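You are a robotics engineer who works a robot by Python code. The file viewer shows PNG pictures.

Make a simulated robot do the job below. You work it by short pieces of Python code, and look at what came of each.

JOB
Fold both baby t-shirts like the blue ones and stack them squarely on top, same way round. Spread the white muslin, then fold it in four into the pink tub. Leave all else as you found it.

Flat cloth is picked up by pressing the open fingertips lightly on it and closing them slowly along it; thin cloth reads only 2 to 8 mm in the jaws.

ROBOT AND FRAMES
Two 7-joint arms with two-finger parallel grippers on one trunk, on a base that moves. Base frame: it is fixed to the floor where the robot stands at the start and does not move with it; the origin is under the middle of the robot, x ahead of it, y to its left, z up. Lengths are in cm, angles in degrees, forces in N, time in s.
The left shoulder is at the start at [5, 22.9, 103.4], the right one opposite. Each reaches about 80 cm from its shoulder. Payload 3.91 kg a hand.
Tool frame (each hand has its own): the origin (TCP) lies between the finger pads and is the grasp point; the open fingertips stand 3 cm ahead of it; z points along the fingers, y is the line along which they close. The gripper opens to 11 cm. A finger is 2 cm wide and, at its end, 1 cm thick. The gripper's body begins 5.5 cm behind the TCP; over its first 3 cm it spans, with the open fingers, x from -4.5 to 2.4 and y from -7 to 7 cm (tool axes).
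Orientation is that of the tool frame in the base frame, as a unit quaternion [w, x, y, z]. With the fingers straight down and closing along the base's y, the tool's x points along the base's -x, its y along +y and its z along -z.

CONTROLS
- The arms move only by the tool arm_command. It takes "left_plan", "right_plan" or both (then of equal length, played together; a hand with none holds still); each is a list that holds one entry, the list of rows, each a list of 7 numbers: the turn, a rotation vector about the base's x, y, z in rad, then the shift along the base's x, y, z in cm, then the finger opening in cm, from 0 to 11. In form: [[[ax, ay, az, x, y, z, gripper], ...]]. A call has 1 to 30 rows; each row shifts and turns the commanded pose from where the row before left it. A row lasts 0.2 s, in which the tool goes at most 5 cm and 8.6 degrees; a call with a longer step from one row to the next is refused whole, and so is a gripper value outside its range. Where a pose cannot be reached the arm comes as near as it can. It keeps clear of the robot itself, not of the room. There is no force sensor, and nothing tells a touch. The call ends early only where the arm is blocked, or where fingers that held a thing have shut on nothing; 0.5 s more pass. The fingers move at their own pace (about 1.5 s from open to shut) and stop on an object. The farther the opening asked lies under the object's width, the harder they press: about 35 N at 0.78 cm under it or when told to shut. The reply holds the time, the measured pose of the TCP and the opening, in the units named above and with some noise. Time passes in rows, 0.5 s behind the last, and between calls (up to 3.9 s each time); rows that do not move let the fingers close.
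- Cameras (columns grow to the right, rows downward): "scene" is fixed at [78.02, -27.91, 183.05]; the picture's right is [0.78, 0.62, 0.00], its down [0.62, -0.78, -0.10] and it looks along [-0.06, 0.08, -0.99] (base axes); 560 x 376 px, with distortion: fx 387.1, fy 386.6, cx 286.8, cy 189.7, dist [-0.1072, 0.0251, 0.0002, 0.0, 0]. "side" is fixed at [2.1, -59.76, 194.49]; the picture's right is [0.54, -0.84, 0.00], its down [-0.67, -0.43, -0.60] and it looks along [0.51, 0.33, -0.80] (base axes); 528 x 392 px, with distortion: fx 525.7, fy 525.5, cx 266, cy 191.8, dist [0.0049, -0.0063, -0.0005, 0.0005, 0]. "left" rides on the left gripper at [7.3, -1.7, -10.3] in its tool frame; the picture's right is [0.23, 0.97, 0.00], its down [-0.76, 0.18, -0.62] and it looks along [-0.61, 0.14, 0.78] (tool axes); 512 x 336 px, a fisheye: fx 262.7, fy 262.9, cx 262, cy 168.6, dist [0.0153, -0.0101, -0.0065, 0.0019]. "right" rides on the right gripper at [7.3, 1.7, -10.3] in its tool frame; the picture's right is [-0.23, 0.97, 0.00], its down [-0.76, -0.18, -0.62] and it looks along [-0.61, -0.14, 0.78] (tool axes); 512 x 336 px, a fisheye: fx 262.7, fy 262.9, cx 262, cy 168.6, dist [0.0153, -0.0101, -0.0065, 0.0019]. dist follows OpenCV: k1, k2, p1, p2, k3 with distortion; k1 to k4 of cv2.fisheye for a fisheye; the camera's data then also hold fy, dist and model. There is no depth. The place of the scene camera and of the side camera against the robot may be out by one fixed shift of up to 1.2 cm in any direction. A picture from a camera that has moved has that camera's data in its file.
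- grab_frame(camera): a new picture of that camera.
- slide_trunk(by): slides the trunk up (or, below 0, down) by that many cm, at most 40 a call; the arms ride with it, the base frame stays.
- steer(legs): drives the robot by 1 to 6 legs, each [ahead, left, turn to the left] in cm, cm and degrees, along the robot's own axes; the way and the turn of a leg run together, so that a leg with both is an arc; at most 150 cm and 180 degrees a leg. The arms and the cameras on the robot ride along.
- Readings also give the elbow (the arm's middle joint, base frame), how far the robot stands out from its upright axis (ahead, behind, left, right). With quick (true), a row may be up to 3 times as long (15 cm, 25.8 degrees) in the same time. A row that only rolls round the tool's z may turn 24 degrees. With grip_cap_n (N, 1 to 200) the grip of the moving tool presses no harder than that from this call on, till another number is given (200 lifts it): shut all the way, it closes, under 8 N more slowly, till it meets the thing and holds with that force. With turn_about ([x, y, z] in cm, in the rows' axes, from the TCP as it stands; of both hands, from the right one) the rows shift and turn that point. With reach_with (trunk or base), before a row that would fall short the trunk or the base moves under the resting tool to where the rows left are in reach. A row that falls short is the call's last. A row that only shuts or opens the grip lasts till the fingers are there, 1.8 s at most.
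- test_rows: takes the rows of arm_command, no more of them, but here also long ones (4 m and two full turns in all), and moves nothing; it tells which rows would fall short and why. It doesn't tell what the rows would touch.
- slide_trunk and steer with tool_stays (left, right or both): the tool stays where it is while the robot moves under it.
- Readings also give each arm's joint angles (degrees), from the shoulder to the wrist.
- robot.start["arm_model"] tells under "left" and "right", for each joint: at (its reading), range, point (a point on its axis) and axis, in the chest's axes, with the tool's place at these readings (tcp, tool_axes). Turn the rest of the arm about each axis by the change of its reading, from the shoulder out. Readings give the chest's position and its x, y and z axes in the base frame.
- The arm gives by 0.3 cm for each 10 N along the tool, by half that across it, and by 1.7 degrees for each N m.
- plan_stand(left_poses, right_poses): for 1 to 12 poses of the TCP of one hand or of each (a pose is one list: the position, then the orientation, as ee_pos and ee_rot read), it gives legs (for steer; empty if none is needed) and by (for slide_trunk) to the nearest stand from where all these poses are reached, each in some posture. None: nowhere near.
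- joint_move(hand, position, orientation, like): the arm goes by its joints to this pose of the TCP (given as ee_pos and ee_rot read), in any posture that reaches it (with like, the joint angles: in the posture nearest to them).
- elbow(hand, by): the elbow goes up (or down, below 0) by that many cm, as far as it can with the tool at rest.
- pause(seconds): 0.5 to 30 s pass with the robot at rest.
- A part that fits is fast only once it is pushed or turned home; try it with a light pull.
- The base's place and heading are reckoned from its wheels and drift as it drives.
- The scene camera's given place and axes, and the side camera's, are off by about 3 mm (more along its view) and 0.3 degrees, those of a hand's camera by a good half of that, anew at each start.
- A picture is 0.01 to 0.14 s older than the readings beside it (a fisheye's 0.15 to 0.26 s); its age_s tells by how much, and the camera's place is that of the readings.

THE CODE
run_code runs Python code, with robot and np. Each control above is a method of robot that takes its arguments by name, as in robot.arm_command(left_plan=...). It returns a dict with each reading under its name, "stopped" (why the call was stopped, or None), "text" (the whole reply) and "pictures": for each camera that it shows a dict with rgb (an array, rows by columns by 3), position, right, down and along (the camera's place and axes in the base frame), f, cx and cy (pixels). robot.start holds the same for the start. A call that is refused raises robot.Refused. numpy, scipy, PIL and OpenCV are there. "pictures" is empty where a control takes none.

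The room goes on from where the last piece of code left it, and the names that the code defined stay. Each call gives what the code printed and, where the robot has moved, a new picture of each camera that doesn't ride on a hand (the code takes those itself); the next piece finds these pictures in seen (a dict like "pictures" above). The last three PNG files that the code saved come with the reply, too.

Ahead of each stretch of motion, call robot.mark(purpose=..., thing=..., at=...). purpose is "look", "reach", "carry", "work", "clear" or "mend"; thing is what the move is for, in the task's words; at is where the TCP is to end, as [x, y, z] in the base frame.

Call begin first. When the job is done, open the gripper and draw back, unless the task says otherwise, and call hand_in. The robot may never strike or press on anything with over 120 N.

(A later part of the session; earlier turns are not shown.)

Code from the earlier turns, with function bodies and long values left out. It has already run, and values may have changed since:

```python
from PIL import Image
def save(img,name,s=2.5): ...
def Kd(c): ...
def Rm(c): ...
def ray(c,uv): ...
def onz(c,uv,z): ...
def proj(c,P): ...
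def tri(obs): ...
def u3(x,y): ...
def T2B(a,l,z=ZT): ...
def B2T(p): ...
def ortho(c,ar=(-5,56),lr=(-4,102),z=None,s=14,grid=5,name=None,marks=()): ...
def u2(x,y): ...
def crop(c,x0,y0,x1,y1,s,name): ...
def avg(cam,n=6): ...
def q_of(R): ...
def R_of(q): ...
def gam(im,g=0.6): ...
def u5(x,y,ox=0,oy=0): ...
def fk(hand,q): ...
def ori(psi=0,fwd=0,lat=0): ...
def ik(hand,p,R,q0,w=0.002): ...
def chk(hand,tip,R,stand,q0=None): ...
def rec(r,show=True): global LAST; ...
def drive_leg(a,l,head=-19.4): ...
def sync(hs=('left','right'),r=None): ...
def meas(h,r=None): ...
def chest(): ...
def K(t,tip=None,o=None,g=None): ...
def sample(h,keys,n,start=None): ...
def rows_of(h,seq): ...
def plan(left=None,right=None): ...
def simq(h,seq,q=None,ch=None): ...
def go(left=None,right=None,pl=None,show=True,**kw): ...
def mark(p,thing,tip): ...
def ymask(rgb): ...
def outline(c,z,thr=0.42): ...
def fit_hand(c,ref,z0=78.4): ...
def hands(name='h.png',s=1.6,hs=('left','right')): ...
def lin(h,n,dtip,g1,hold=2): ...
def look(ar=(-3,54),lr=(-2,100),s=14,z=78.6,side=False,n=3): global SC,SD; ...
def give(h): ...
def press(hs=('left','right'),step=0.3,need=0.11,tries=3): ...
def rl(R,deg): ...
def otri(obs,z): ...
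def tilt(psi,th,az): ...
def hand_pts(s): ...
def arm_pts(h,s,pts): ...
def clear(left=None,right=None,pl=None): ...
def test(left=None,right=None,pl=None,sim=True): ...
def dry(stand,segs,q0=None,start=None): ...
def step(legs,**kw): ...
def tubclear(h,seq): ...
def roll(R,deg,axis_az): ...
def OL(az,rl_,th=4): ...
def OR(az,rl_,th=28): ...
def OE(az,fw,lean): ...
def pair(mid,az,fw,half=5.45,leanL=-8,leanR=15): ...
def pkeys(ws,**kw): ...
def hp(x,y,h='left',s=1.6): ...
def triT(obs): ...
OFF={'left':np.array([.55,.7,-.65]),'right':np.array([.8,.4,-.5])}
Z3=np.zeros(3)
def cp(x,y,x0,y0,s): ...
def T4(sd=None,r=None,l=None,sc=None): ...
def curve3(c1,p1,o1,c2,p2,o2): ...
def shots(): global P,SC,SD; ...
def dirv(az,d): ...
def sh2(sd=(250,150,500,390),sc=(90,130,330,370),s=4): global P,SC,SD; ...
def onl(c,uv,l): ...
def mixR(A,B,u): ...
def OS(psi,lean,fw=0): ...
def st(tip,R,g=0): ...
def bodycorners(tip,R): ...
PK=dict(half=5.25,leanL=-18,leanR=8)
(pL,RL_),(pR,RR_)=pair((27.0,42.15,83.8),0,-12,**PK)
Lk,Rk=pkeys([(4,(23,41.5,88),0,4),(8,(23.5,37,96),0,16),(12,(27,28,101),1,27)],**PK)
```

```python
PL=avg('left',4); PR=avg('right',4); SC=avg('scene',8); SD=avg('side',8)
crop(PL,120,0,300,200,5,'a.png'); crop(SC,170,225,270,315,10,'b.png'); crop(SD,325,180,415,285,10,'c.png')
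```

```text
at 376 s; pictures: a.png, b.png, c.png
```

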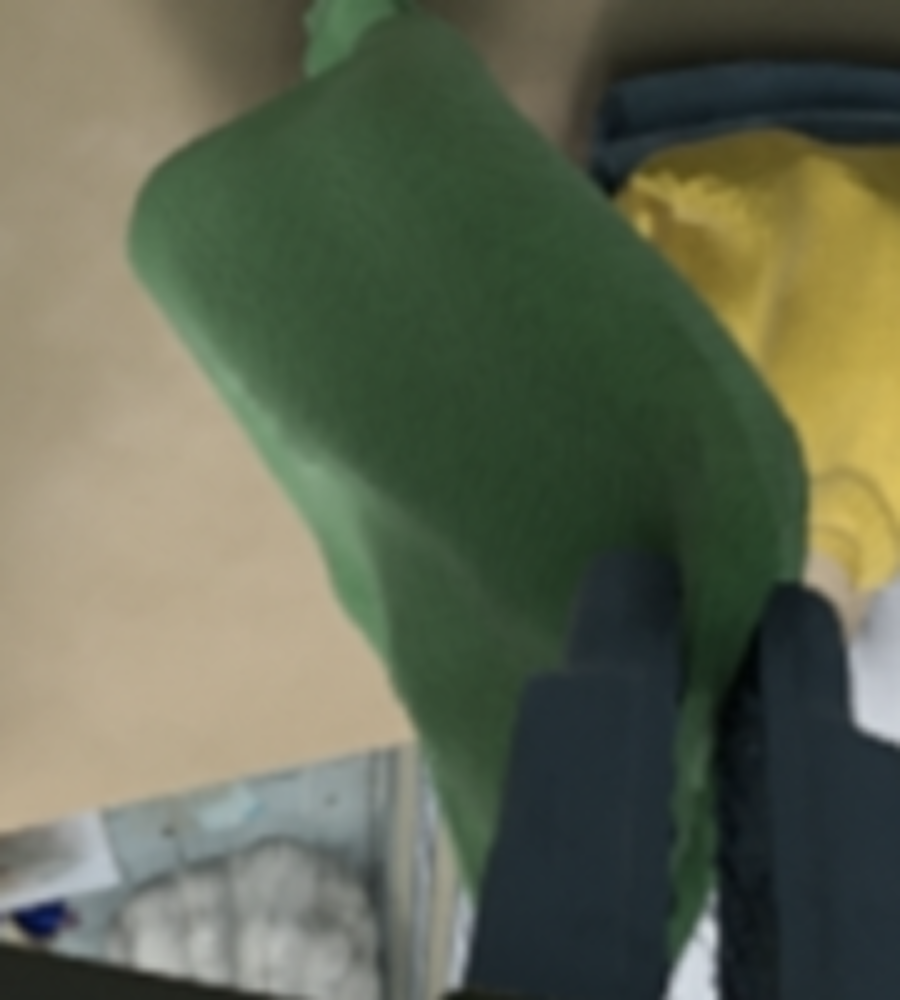

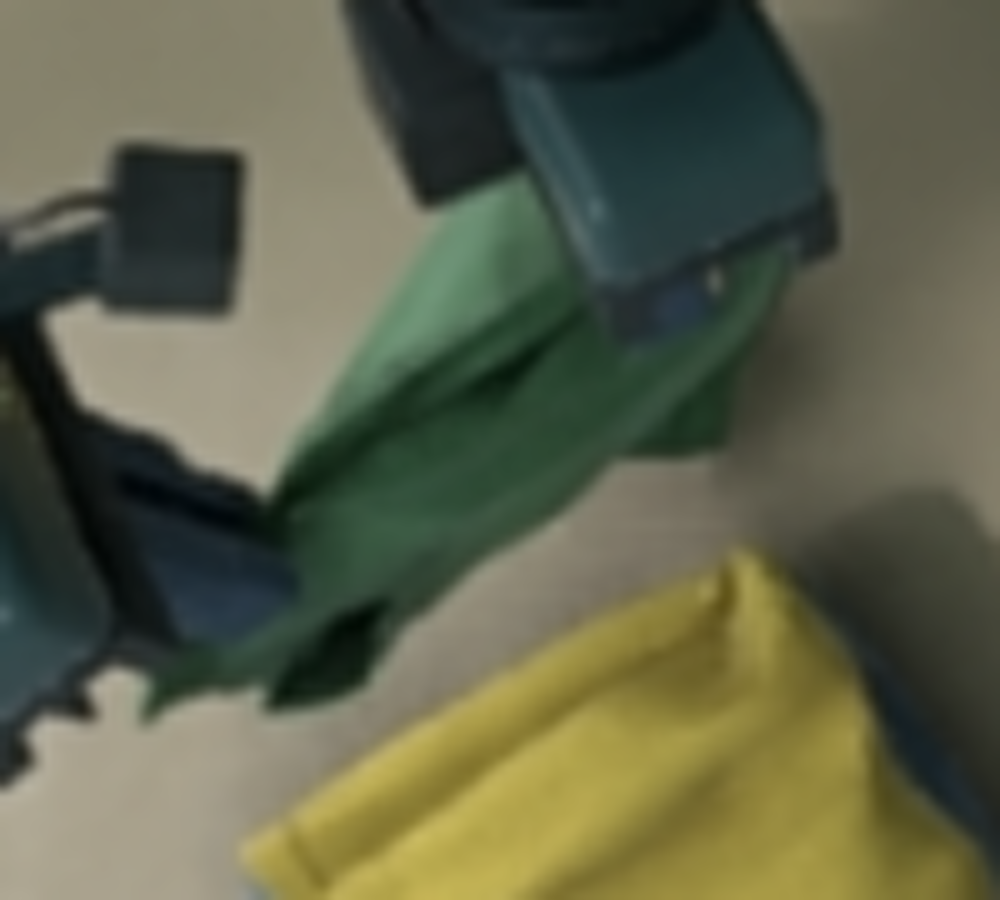

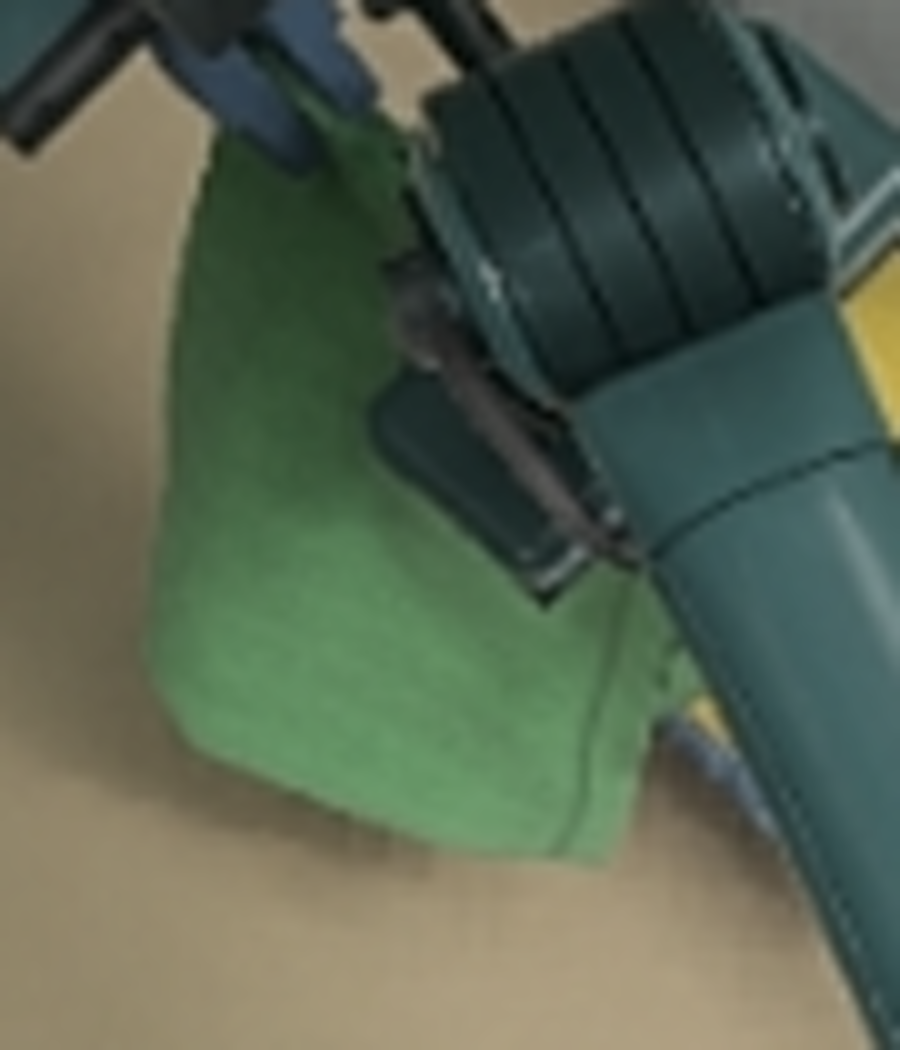

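```python
def rayT(c,uv,off=Z3,zs=(78.4,81,84,87,90,93)):
    return [ (B2T(onz(c,uv,z+off[2])[0])-off).round(1).tolist() for z in zs]
print('Lsleeve',rayT(PL,cp(320,50,120,0,5),OFF['left']))
print('Lsleeve2',rayT(PL,cp(400,5,120,0,5),OFF['left']))
print('Lcorner1',rayT(PL,cp(135,230,120,0,5),OFF['left']))
print('Lcorner2',rayT(PL,cp(440,20,120,0,5),OFF['left']))
print('SC tri',rayT(SC,cp(720,450,170,225,10)))
print('SC tri2',rayT(SC,cp(620,455,170,225,10)))
print('SD hem',rayT(SD,cp(605,860,325,180,10)))
print('SD foldlow',rayT(SD,cp(190,745,325,180,10)))
print('SD foldlow2',rayT(SD,cp(150,650,325,180,10)))
print('R hem',rayT(PR,hp(1157,210,'right'),OFF['right']))
print('R bulge',rayT(PR,hp(1037,80,'right'),OFF['right']))
Image.fromarray(gam(crop(PR,110,0,300,200,5,'b.png'),0.8)).save('b.png')
```

```text
Lsleeve [[25.9, 29.5, 78.4], [25.4, 30.6, 81.0], [24.8, 32.0, 84.0], [24.3, 33.3, 87.0], [23.7, 34.6, 90.0], [23.1, 35.9, 93.0]]
Lsleeve2 [[27.8, 30.6, 78.4], [27.2, 31.7, 81.0], [26.4, 32.9, 84.0], [25.7, 34.1, 87.0], [24.9, 35.4, 90.0], [24.2, 36.6, 93.0]]
Lcorner1 [[21.1, 24.6, 78.4], [21.0, 26.2, 81.0], [20.9, 28.0, 84.0], [20.8, 29.8, 87.0], [20.6, 31.6, 90.0], [20.5, 33.3, 93.0]]
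Lcorner2 [[28.9, 30.2, 78.4], [28.2, 31.3, 81.0], [27.3, 32.5, 84.0], [26.5, 33.8, 87.0], [25.6, 35.1, 90.0], [24.7, 36.3, 93.0]]
SC tri [[30.3, 28.7, 78.4], [30.3, 29.1, 81.0], [30.2, 29.6, 84.0], [30.1, 30.0, 87.0], [30.0, 30.5, 90.0], [30.0, 31.0, 93.0]]
SC tri2 [[29.0, 26.4, 78.4], [29.0, 26.8, 81.0], [29.0, 27.4, 84.0], [28.9, 27.9, 87.0], [28.9, 28.4, 90.0], [28.8, 28.9, 93.0]]
SD hem [[30.2, 22.1, 78.4], [28.7, 21.4, 81.0], [27.1, 20.5, 84.0], [25.5, 19.7, 87.0], [23.8, 18.9, 90.0], [22.2, 18.0, 93.0]]
SD foldlow [[24.2, 30.9, 78.4], [23.0, 30.0, 81.0], [21.5, 28.9, 84.0], [20.0, 27.9, 87.0], [18.5, 26.8, 90.0], [17.0, 25.7, 93.0]]
SD foldlow2 [[25.4, 33.6, 78.4], [24.1, 32.7, 81.0], [22.5, 31.5, 84.0], [21.0, 30.4, 87.0], [19.5, 29.2, 90.0], [18.0, 28.1, 93.0]]
R hem [[27.5, 15.3, 78.4], [27.0, 16.2, 81.0], [26.5, 17.2, 84.0], [26.1, 18.2, 87.0], [25.6, 19.2, 90.0], [25.1, 20.2, 93.0]]
R bulge [[20.9, 29.7, 78.4], [21.0, 29.6, 81.0], [21.0, 29.4, 84.0], [21.1, 29.2, 87.0], [21.1, 29.0, 90.0], [21.2, 28.8, 93.0]]
at 376 s; pictures: b.png
```

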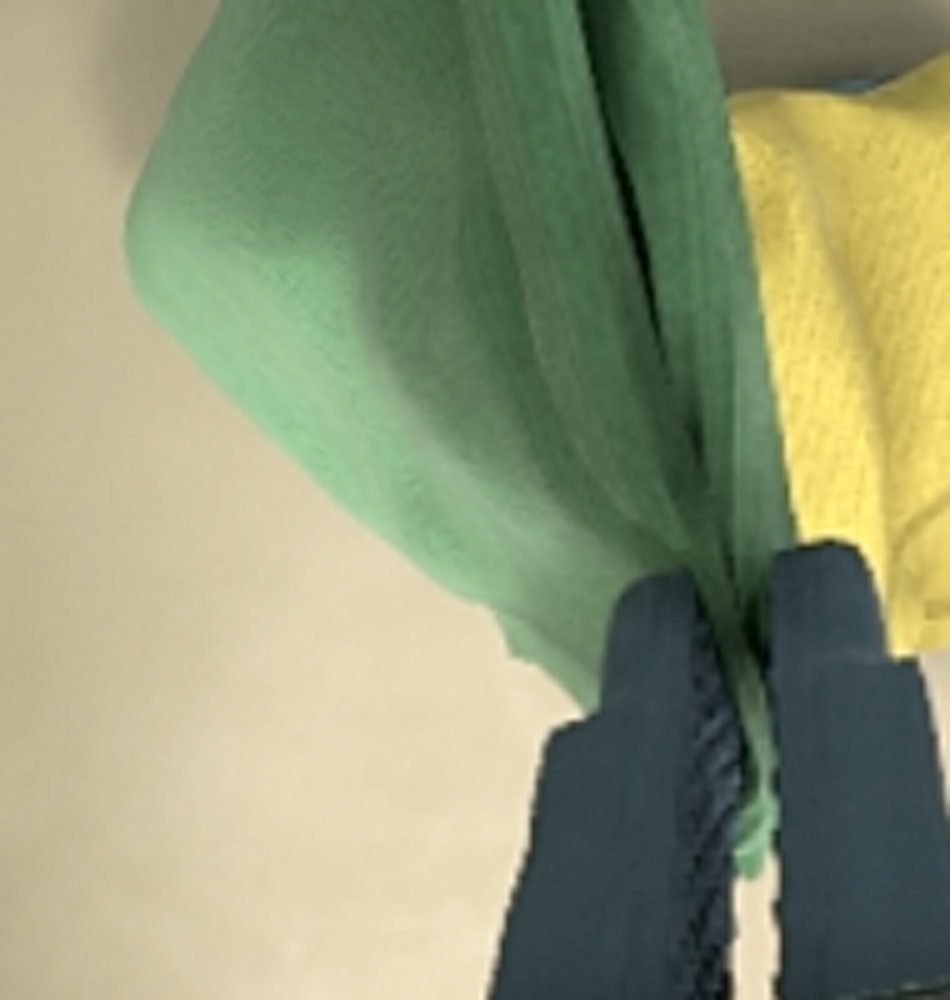

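```python
mark('mend','green t-shirt: slipped sleeve',(31,22,111))
Lk,Rk=pkeys([(3,(27.3,26.5,107),1,30),(6,(29,22,111.5),2,35)],**PK)
test(Lk,Rk); go(Lk,Rk)
PL=avg('left',2); SC=avg('scene',4); SD=avg('side',4); P=hands('h.png')
crop(SC,120,200,290,370,6,'b.png'); crop(SD,310,140,480,310,6,'c.png')
```

```text
left rows 6 max step 2.39 max turn 1.7
  ik err 0.0 end q [113.  19. -88.  91.  84. -71. -19.] elbow l range 61 67 end elbow [  6.  61. 123.]
right rows 6 max step 2.41 max turn 1.7
  ik err 0.0 end q [  94.   38.  -61.  103. -108.   96.  -33.] elbow l range -11 -7 end elbow [  6. -11. 114.]
every row is in reach
clear: arms 2.4 (row 5), left wall 25.1, back wall 21.4, lowest body z 104.9
t 378.1 stop None base [22.23, -25.03, -17.0] out [56.0, 30.0, 37.0, 48.0] chest z 111.45
  left tip [ 28.69  27.43 111.46] gap 0.66 q [112.7, 18.8, -87.4, 90.9, 84.5, -71.5, -19.8] elbow [  6.  61. 123.]
  right tip [ 29.25  16.61 111.62] gap 0.7 q [94.0, 38.6, -61.0, 102.8, -107.7, 96.1, -33.2] elbow [  6. -11. 114.]
   left meas-cmd [-0.03  0.08  0.06] ang 0.2
   right meas-cmd [-0.04 -0.04  0.02] ang 0.3
at 378 s; pictures: scene, side, h.png, b.png, c.png
```

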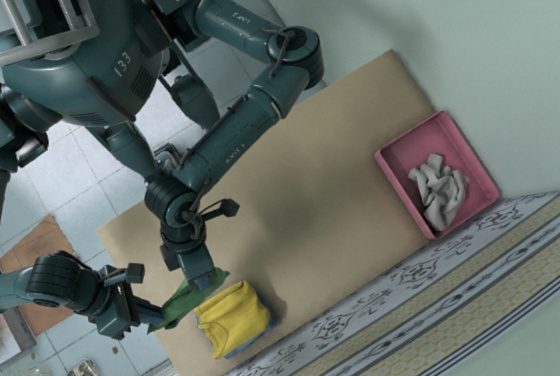

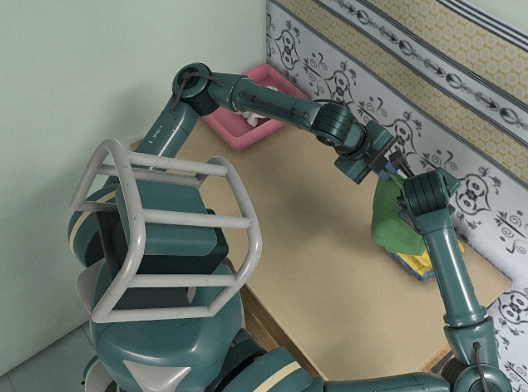

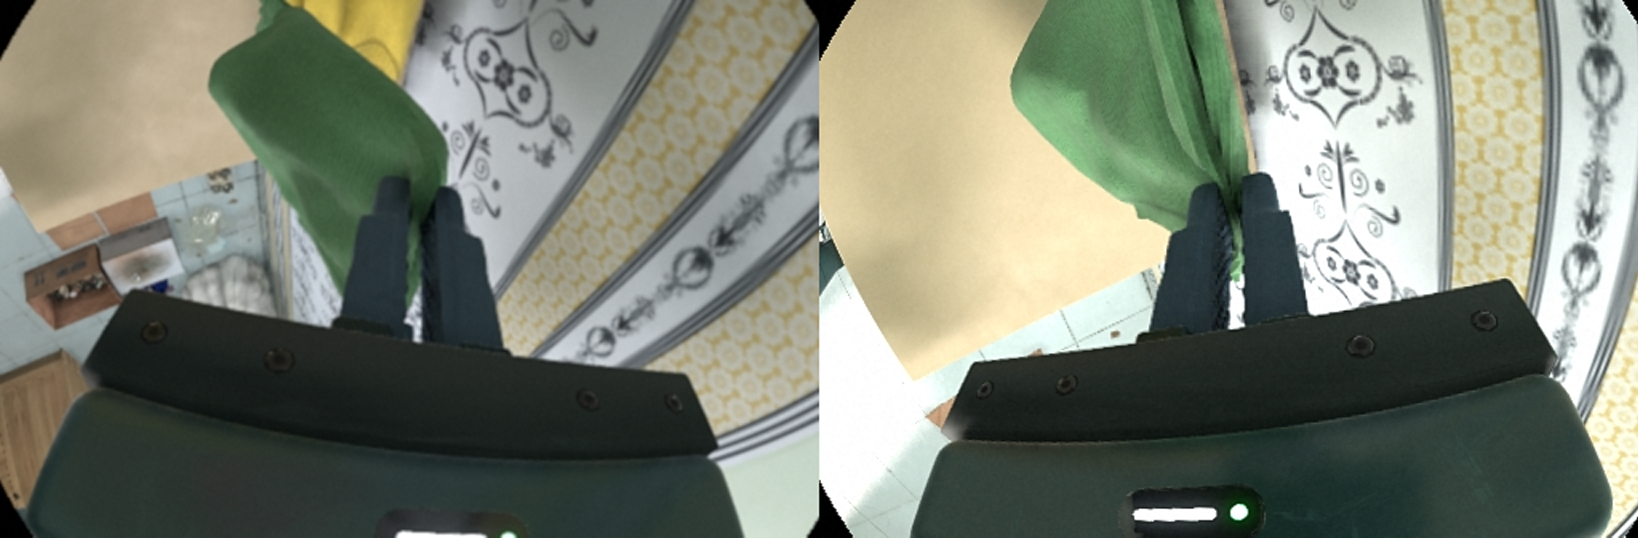

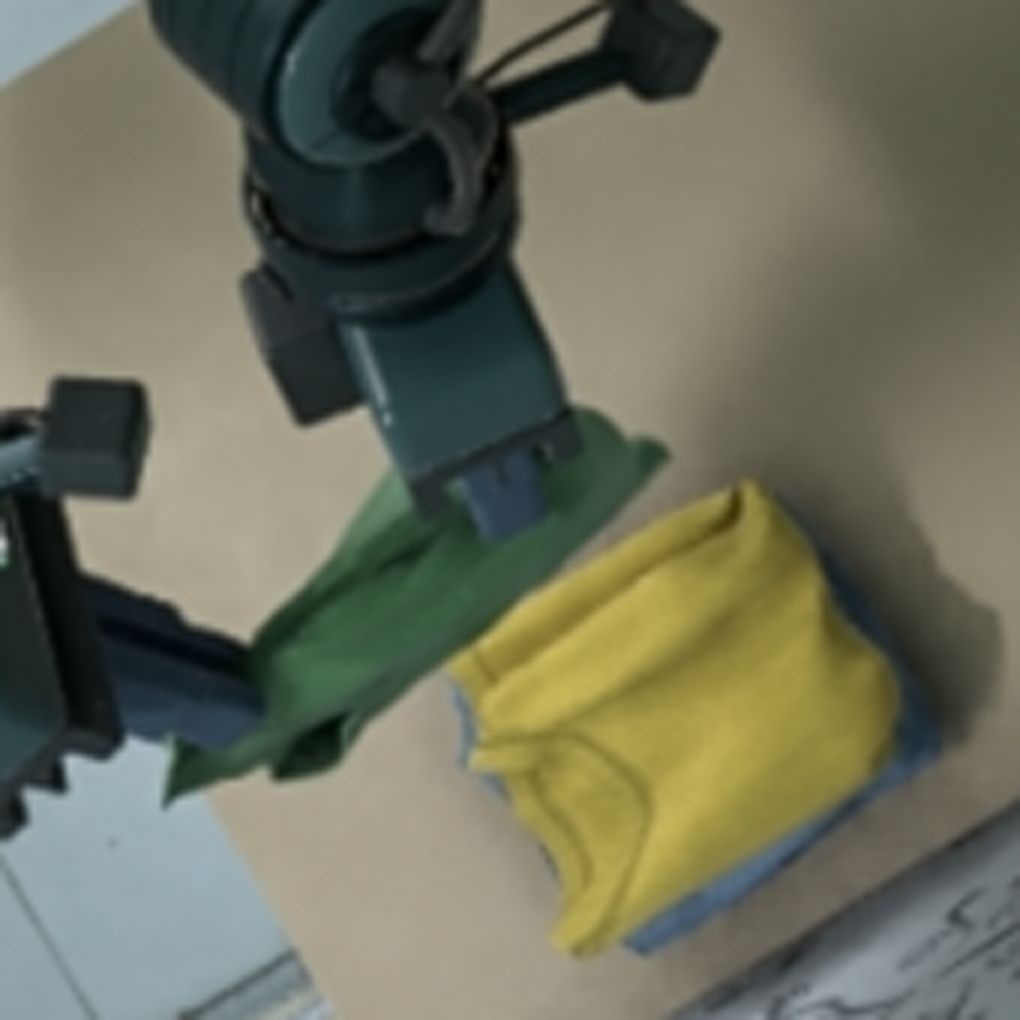

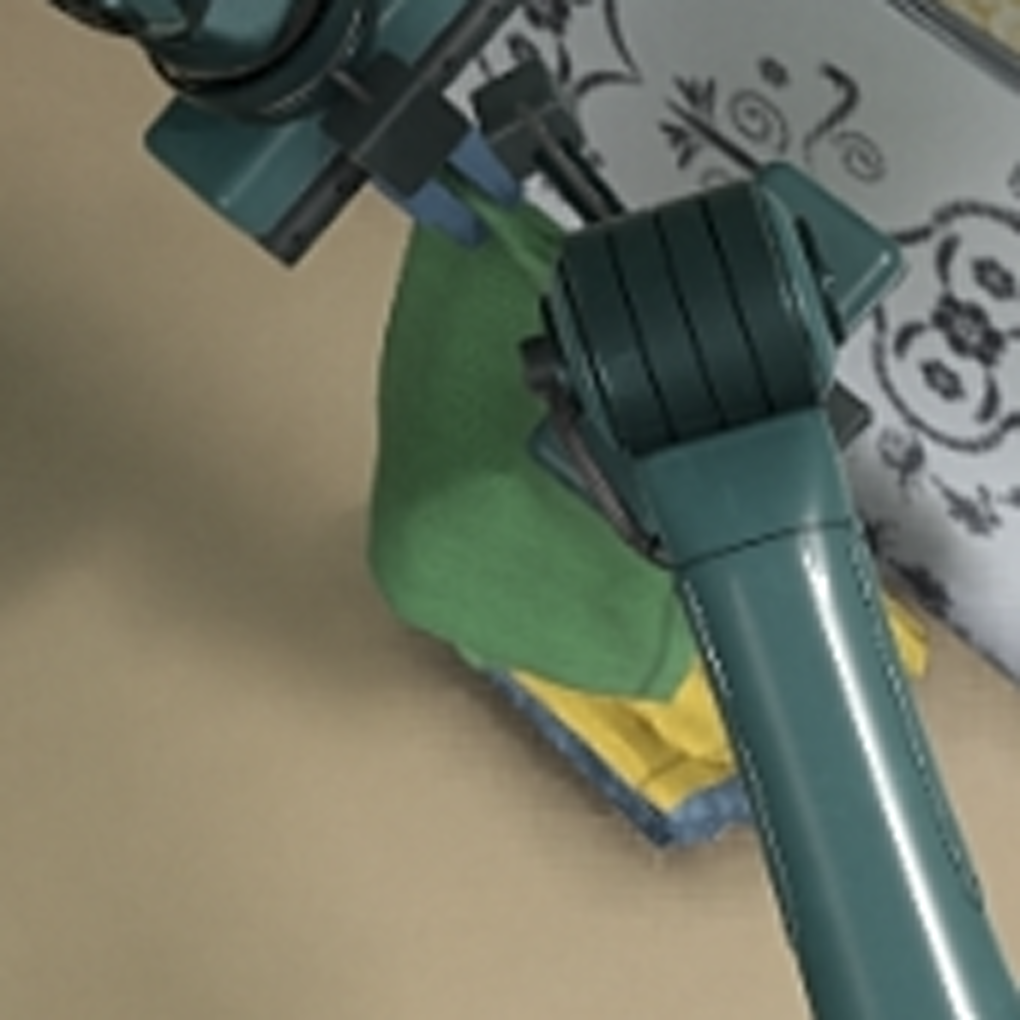

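```python
zs=(82,85,88,91,94,97,100)
print('SD tip',rayT(SD,cp(478,668,310,140,6),zs=zs))
print('SC tip',rayT(SC,cp(668,455,120,200,6),zs=zs))
print('L tip',rayT(PL,hp(260,8),OFF['left'],zs=zs))
print('L tip2',rayT(PL,hp(258,28),OFF['left'],zs=zs))
print('Lcorner1',rayT(PL,hp(210,72),OFF['left'],zs=zs))
print('SD corner',rayT(SD,cp(380,590,310,140,6),zs=zs))
print('SD hem',rayT(SD,cp(672,700,310,140,6),zs=zs))
print('R hem',rayT(P['right'],hp(1137,218,'right'),OFF['right'],zs=zs))
print('Lcorner2',rayT(PL,hp(300,6),OFF['left'],zs=zs))
print('SC corner',rayT(SC,cp(595,410,120,200,6),zs=zs))
print('SC necktip',rayT(SC,cp(165,803,120,200,6),zs=(105,108,111,113)))
print('SC necktip2',rayT(SC,cp(272,778,120,200,6),zs=(97,100,103,105)))
crop(PL,130,0,230,70,9,'a.png')
```

```text
SD tip [[32.0, 23.4, 82.0], [30.2, 22.5, 85.0], [28.5, 21.5, 88.0], [26.8, 20.6, 91.0], [25.0, 19.7, 94.0], [23.3, 18.8, 97.0], [21.5, 17.9, 100.0]]
SC tip [[30.1, 26.1, 82.0], [30.0, 26.7, 85.0], [29.9, 27.2, 88.0], [29.9, 27.8, 91.0], [29.8, 28.3, 94.0], [29.7, 28.9, 97.0], [29.7, 29.4, 100.0]]
L tip [[30.2, 21.6, 82.0], [29.4, 22.8, 85.0], [28.6, 24.1, 88.0], [27.9, 25.3, 91.0], [27.1, 26.6, 94.0], [26.3, 27.9, 97.0], [25.5, 29.1, 100.0]]
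L tip2 [[30.1, 19.5, 82.0], [29.3, 20.9, 85.0], [28.5, 22.3, 88.0], [27.8, 23.7, 91.0], [27.0, 25.2, 94.0], [26.2, 26.6, 97.0], [25.4, 28.0, 100.0]]
Lcorner1 [[25.2, 15.5, 82.0], [24.8, 17.2, 85.0], [24.5, 19.0, 88.0], [24.1, 20.7, 91.0], [23.7, 22.5, 94.0], [23.3, 24.2, 97.0], [22.9, 25.9, 100.0]]
SD corner [[31.5, 28.5, 82.0], [29.8, 27.5, 85.0], [28.0, 26.5, 88.0], [26.3, 25.4, 91.0], [24.6, 24.4, 94.0], [22.9, 23.3, 97.0], [21.1, 22.3, 100.0]]
SD hem [[37.1, 17.4, 82.0], [35.2, 16.7, 85.0], [33.4, 15.9, 88.0], [31.5, 15.2, 91.0], [29.6, 14.4, 94.0], [27.7, 13.7, 97.0], [25.9, 12.9, 100.0]]
R hem [[32.7, 7.0, 82.0], [31.9, 8.0, 85.0], [31.1, 9.0, 88.0], [30.3, 10.0, 91.0], [29.6, 11.0, 94.0], [28.8, 12.0, 97.0], [28.0, 13.0, 100.0]]
Lcorner2 [[34.2, 21.3, 82.0], [33.1, 22.6, 85.0], [32.0, 23.9, 88.0], [30.9, 25.2, 91.0], [29.8, 26.4, 94.0], [28.7, 27.7, 97.0], [27.6, 29.0, 100.0]]
SC corner [[26.8, 24.5, 82.0], [26.8, 25.1, 85.0], [26.8, 25.7, 88.0], [26.8, 26.3, 91.0], [26.9, 26.9, 94.0], [26.9, 27.5, 97.0], [26.9, 28.1, 100.0]]
SC necktip [[30.6, 9.8, 105.0], [30.4, 11.1, 108.0], [30.3, 12.5, 111.0], [30.3, 13.4, 113.0]]
SC necktip2 [[32.1, 10.2, 97.0], [32.0, 11.4, 100.0], [31.8, 12.6, 103.0], [31.7, 13.4, 105.0]]
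at 378 s; pictures: a.png
```

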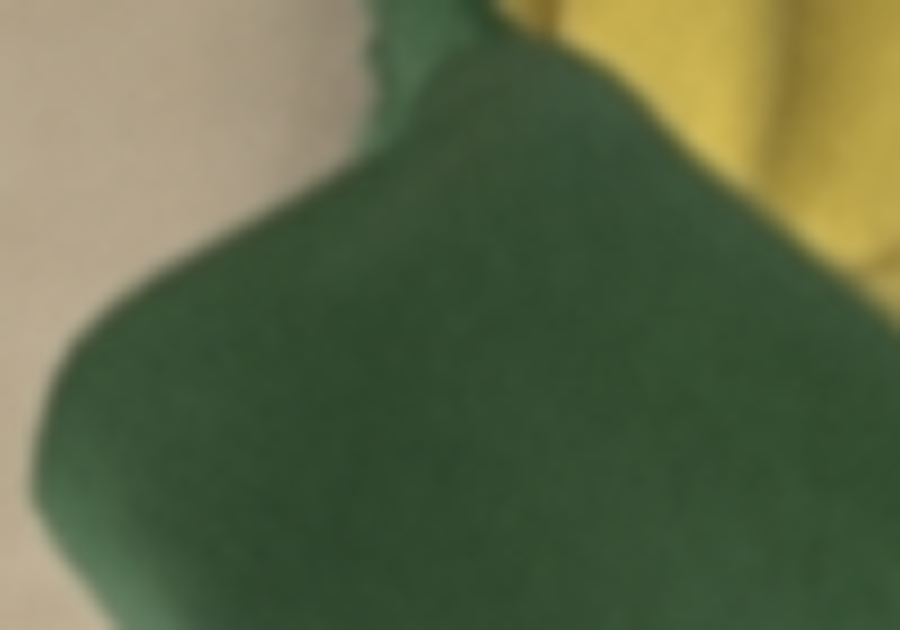

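```python
mark('carry','folded green t-shirt',(36.7,21.7,88))
Lk,Rk=pkeys([(3,(33.4,21.7,111.3),2,36),(5,(34.6,21.7,108.6),2,36),(10,(40.5,21.7,102.7),2,38)],**PK)
test(Lk,Rk); go(Lk,Rk)
def shots2():
    global SC,SD,P
    SC=avg('scene',4); SD=avg('side',4); P=hands('h.png')
    crop(SC,140,226,300,376,6,'b.png'); crop(SD,335,150,495,300,6,'c.png')
shots2()
```

```text
left rows 10 max step 1.86 max turn 0.4
  ik err 0.0 end q [101.  10. -93.  68.  78. -58. -33.] elbow l range 57 60 end elbow [  8.  57. 117.]
right rows 10 max step 1.86 max turn 0.4
  ik err 0.0 end q [  85.   33.  -67.   83. -119.   78.  -45.] elbow l range -10 -8 end elbow [  8.  -8. 110.]
every row is in reach
clear: arms 2.4 (row 9), left wall 31.7, back wall 9.9, lowest body z 103.8
t 381.4 stop None base [22.23, -25.03, -17.0] out [67.0, 30.0, 33.0, 45.0] chest z 111.41
  left tip [ 40.21  27.06 102.62] gap 0.66 q [100.5, 10.4, -92.3, 68.2, 77.3, -58.0, -33.2] elbow [  8.  57. 117.]
  right tip [ 40.82  16.33 102.75] gap 0.7 q [85.3, 32.9, -67.0, 83.1, -118.7, 77.7, -45.7] elbow [  8.  -8. 110.]
   left meas-cmd [-0.01  0.02  0.02] ang 0.2
   right meas-cmd [ 0.03 -0.03 -0.05] ang 0.3
at 382 s; pictures: scene, side, h.png, b.png, c.png
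```

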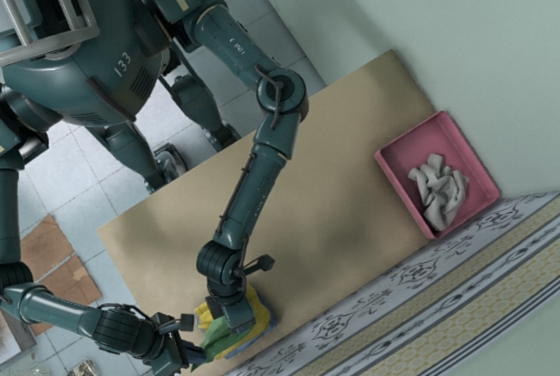

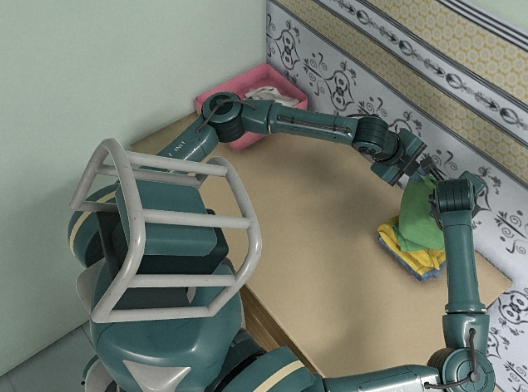

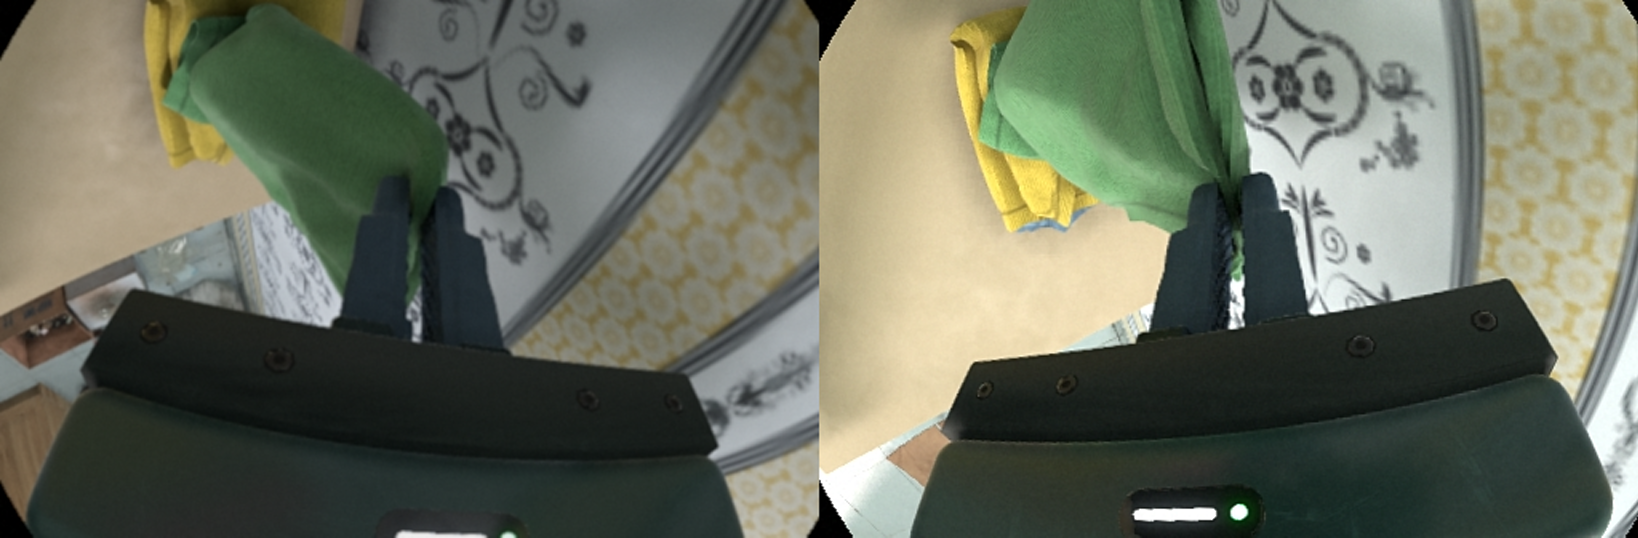

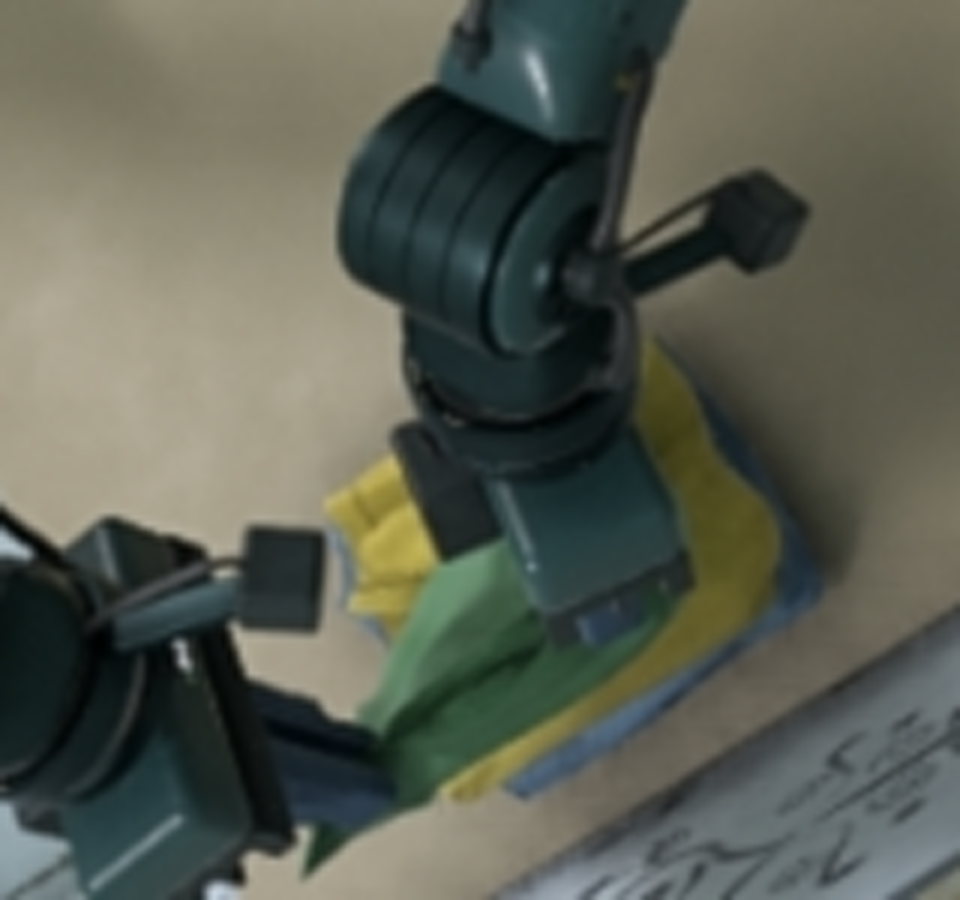

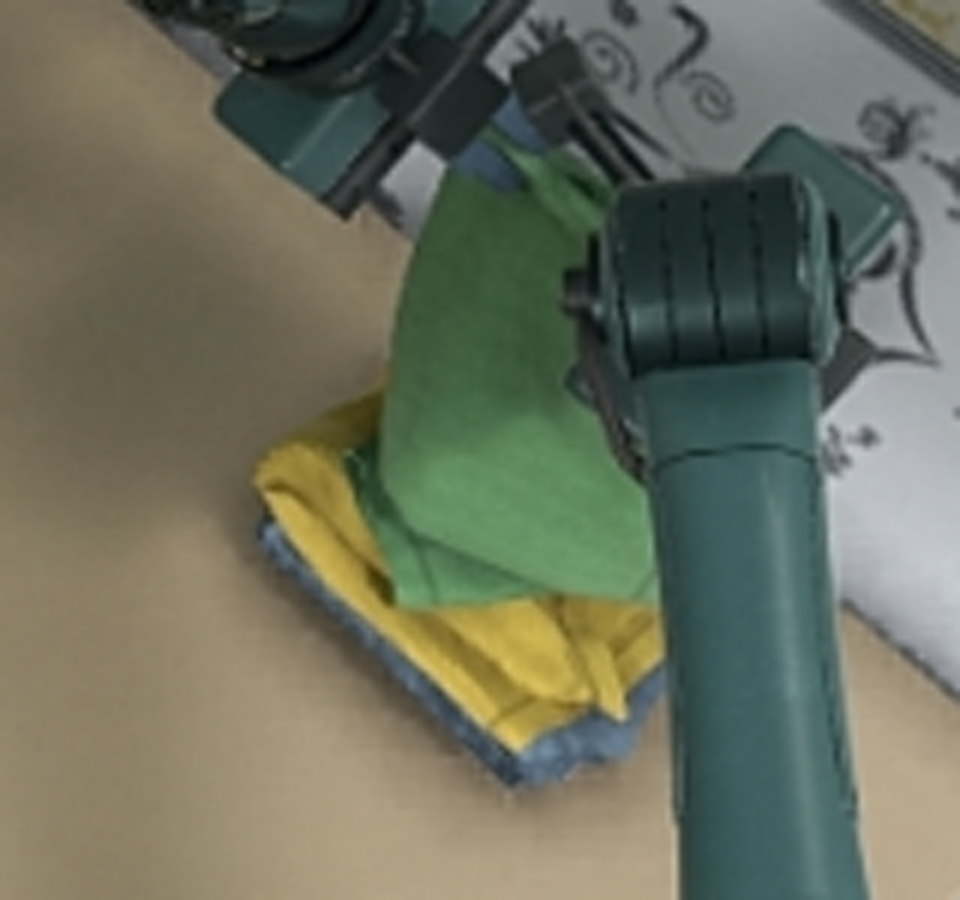

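```python
print('cuff',triT([(SD,cp(398,606,335,150,6),Z3),(P['left'],hp(165,103),OFF['left']),(P['right'],hp(980,140,'right'),OFF['right'])]))
print('cuff2',triT([(SD,cp(348,458,335,150,6),Z3),(P['left'],hp(193,22),OFF['left'])]))
print('bulge',triT([(SD,cp(385,490,335,150,6),Z3),(P['left'],hp(190,80),OFF['left']),(P['right'],hp(995,85,'right'),OFF['right'])]))
zs=(85,87,89,91,93)
print('SD hem',rayT(SD,cp(645,603,335,150,6),zs=zs))
print('R hem',rayT(P['right'],hp(1130,220,'right'),OFF['right'],zs=zs))
print('R edge',rayT(P['right'],hp(1085,190,'right'),OFF['right'],zs=zs))
print('Lcorner2',rayT(P['left'],hp(270,4),OFF['left'],zs=zs))
```

```text
cuff (array([32.8, 20.6, 84.8]), [0.25, 0.05, 0.2])
cuff2 (array([35.1, 26.6, 86.4]), [0.14, 0.14])
bulge (array([34.5, 23.7, 87.9]), [0.34, 0.14, 0.4])
SD hem [[40.4, 14.8, 85.0], [39.1, 14.3, 87.0], [37.7, 13.9, 89.0], [36.4, 13.4, 91.0], [35.0, 12.9, 93.0]]
R hem [[41.5, 10.7, 85.0], [40.9, 11.4, 87.0], [40.3, 12.1, 89.0], [39.7, 12.7, 91.0], [39.1, 13.4, 93.0]]
R edge [[38.9, 14.3, 85.0], [38.5, 14.7, 87.0], [38.0, 15.2, 89.0], [37.6, 15.6, 91.0], [37.2, 16.0, 93.0]]
Lcorner2 [[40.2, 26.4, 85.0], [39.5, 27.3, 87.0], [38.8, 28.1, 89.0], [38.1, 28.9, 91.0], [37.5, 29.7, 93.0]]
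at 382 s; pictures: none, as the robot has not moved
```

```python
Lk,Rk=pkeys([(3,(44.3,21.8,100.4),2,39),(5,(46.0,21.8,98.2),2,40),(7,(44.6,21.8,96.2),2,41),(11,(40,21.8,93),2,42)],**PK)
test(Lk,Rk); go(Lk,Rk)
shots2()
```

```text
left rows 11 max step 1.57 max turn 0.5
  ik err 0.0 end q [ 92.  13. -99.  75.  61. -49. -21.] elbow l range 53 58 end elbow [  9.  58. 112.]
right rows 11 max step 1.57 max turn 0.5
  ik err 0.0 end q [  74.   37.  -71.   90. -131.   66.  -38.] elbow l range -10 -5 end elbow [  6. -10. 105.]
every row is in reach
clear: arms 2.4 (row 10), left wall 33.9, back wall 4.5, lowest body z 94.5
t 385.2 stop None base [22.23, -25.03, -17.0] out [66.0, 30.0, 34.0, 47.0] chest z 111.44
  left tip [39.72 27.25 92.86] gap 0.66 q [92.4, 12.7, -99.3, 75.4, 61.0, -48.4, -20.3] elbow [  9.  58. 112.]
  right tip [40.27 16.47 92.98] gap 0.69 q [74.3, 36.5, -71.2, 89.9, -130.3, 66.3, -38.7] elbow [  6. -10. 105.]
   left meas-cmd [ 0.01  0.11 -0.04] ang 0.2
   right meas-cmd [-0.02  0.02 -0.12] ang 0.4
at 385 s; pictures: scene, side, h.png, b.png, c.png
```

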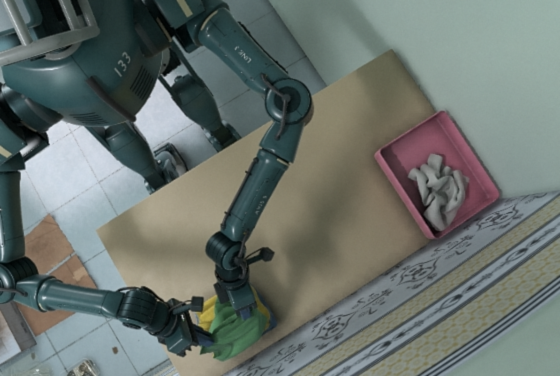

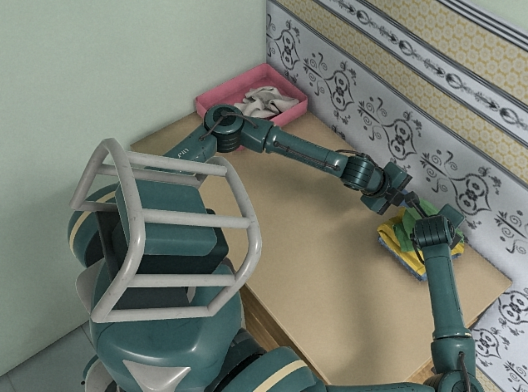

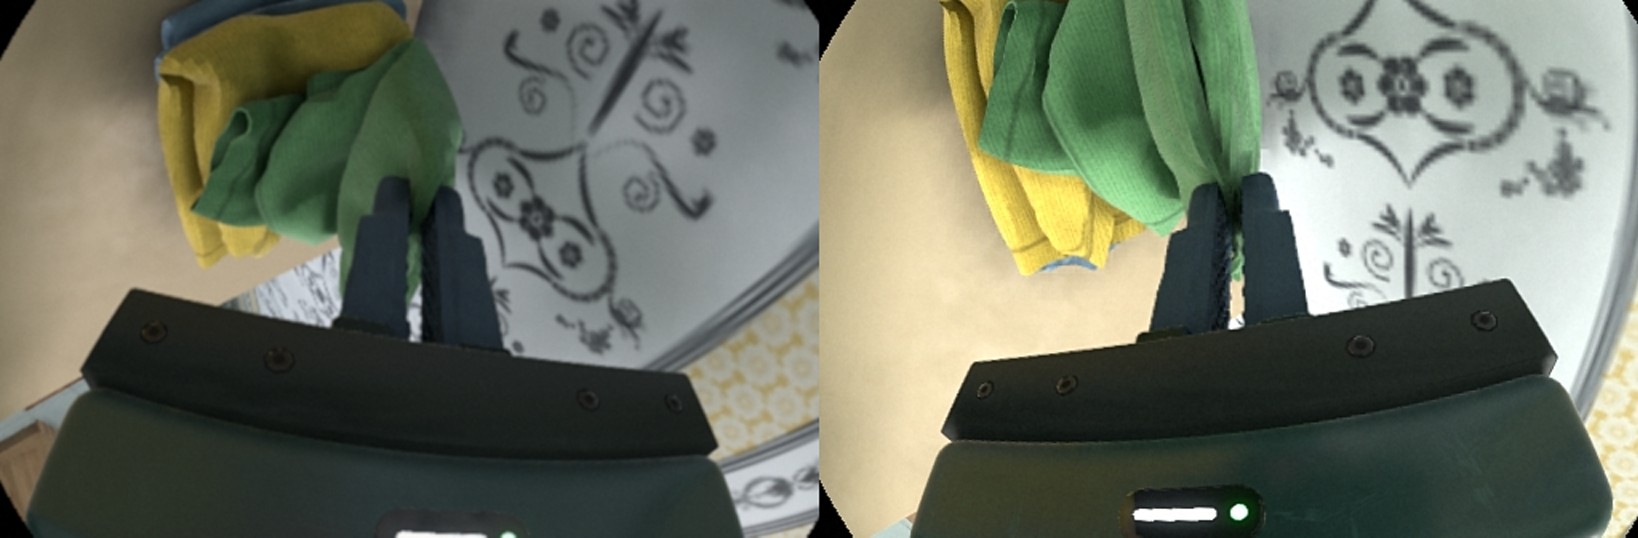

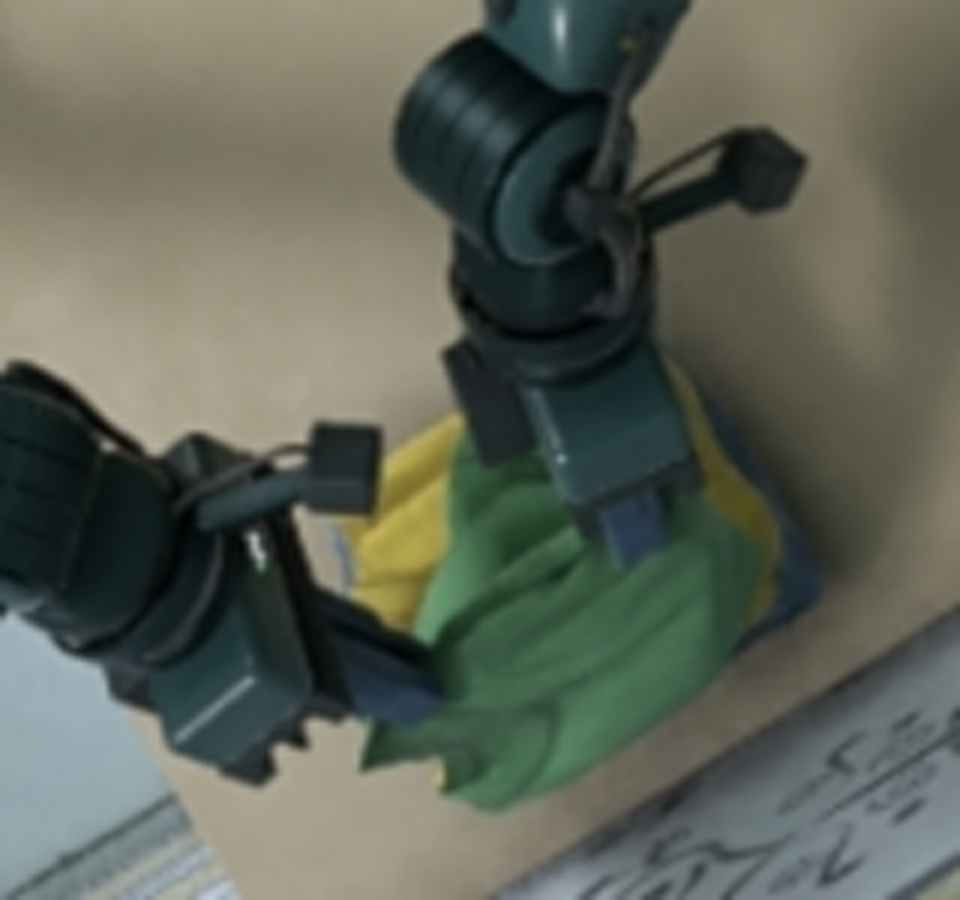

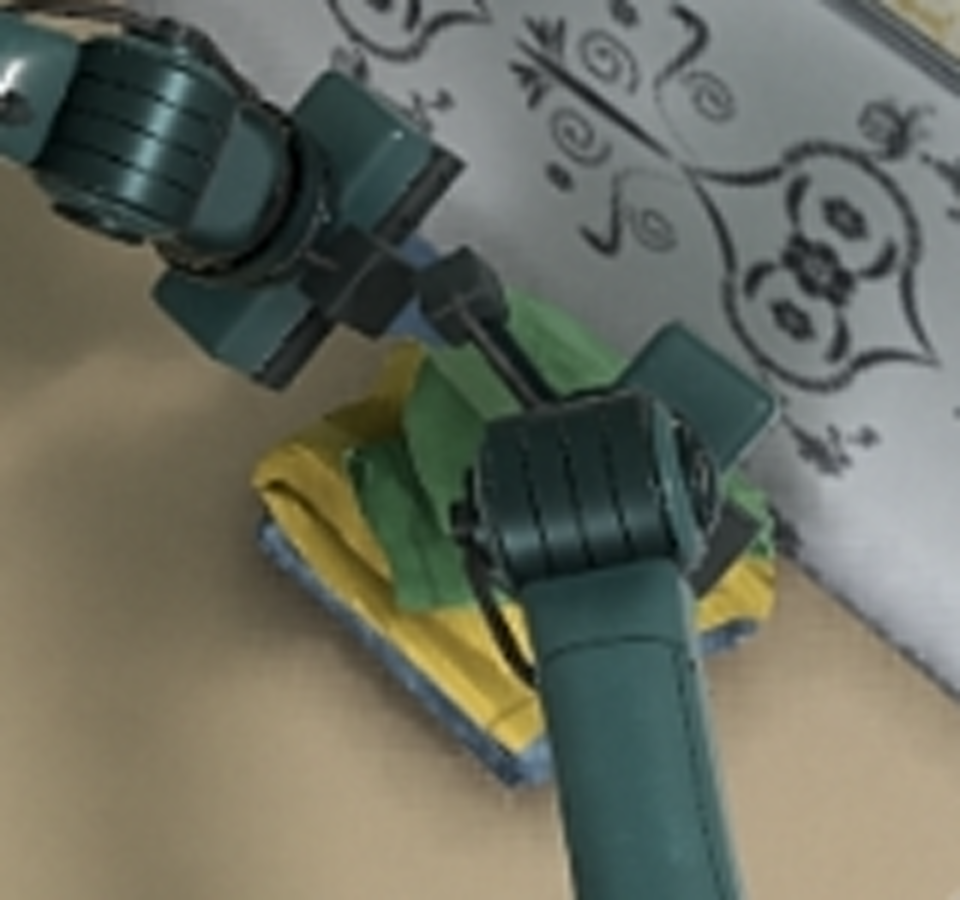

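```python
ortho(SC,(26,54),(4,36),z=87,s=30,name='o1.png')
print('foldL',triT([(SC,cp(755,560,140,226,6),Z3),(P['left'],hp(418,38),OFF['left'])]))
print('Lflap',rayT(P['left'],hp(315,75),OFF['left'],zs=(85,86,87,88)))
print('Lbulge',triT([(P['left'],hp(256,195),OFF['left']),(P['right'],hp(1043,100,'right'),OFF['right'])]))
print('hem',triT([(P['left'],hp(315,243),OFF['left']),(P['right'],hp(1163,233,'right'),OFF['right'])]))
```

```text
foldL (array([43.6, 28.7, 86.6]), [0.18, 0.18])
Lflap [[39.3, 26.7, 85.0], [38.7, 27.4, 86.0], [38.1, 28.1, 87.0], [37.5, 28.8, 88.0]]
Lbulge (array([35.7, 21.4, 86.3]), [0.08, 0.08])
hem (array([40.5, 12.5, 84.6]), [0.05, 0.05])
at 385 s; pictures: o1.png
```

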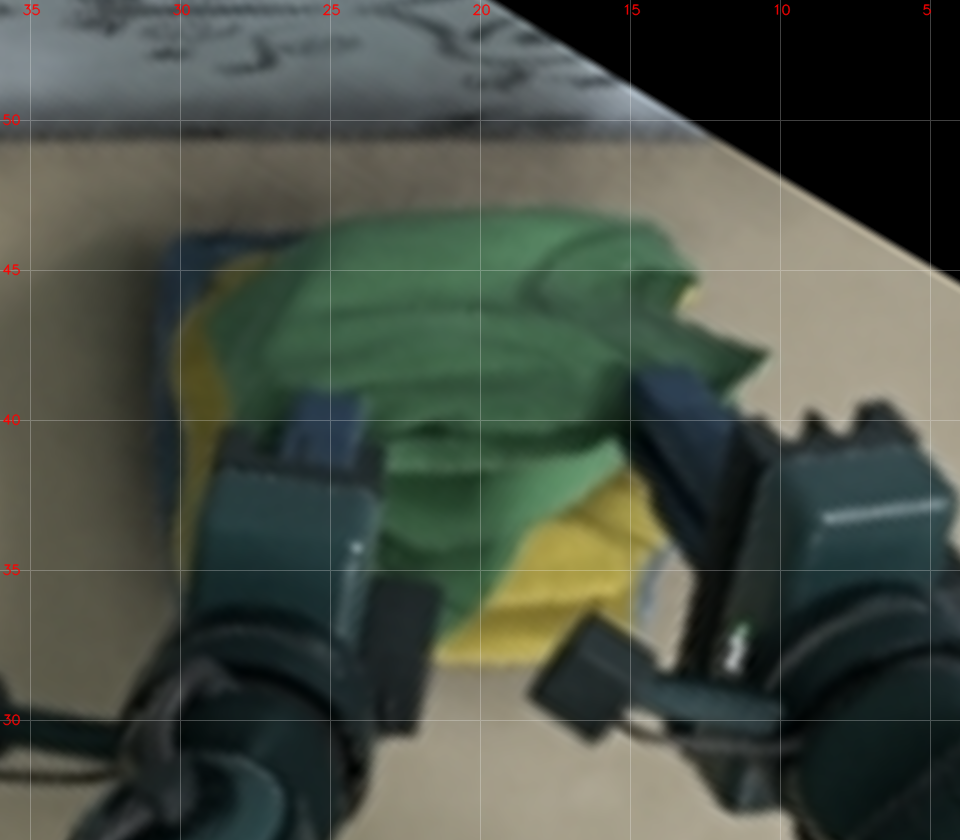

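```python
Lk,Rk=pkeys([(3,(37.5,21.9,90.3),2,45),(5,(36.2,21.9,88.0),2,48)],**PK)
test(Lk,Rk); go(Lk,Rk)
shots2(); ortho(SC,(26,54),(4,36),z=87,s=30,name='b.png')
```

```text
left rows 5 max step 1.43 max turn 1.5
  ik err 0.0 end q [  86.   16. -102.   88.   38.  -50.   -3.] elbow l range 59 60 end elbow [  8.  60. 109.]
right rows 5 max step 1.43 max turn 1.5
  ik err 0.0 end q [  65.   42.  -74.  102. -147.   62.  -27.] elbow l range -12 -10 end elbow [  4. -12. 102.]
every row is in reach
clear: arms 2.4 (row 4), left wall 31.9, back wall 11.4, lowest body z 88.4
t 386.8 stop None base [22.23, -25.03, -17.0] out [63.0, 30.0, 36.0, 49.0] chest z 111.43
  left tip [35.94 27.32 87.96] gap 0.66 q [87.1, 16.4, -103.4, 88.0, 38.2, -48.9, -1.8] elbow [  8.  60. 110.]
  right tip [36.47 16.53 88.04] gap 0.69 q [65.1, 41.9, -73.7, 102.1, -146.7, 61.3, -26.7] elbow [  4. -12. 102.]
   left meas-cmd [0.02 0.07 0.06] ang 0.2
   right meas-cmd [-0.02 -0.02 -0.06] ang 0.3
at 387 s; pictures: scene, side, h.png, c.png, b.png
```

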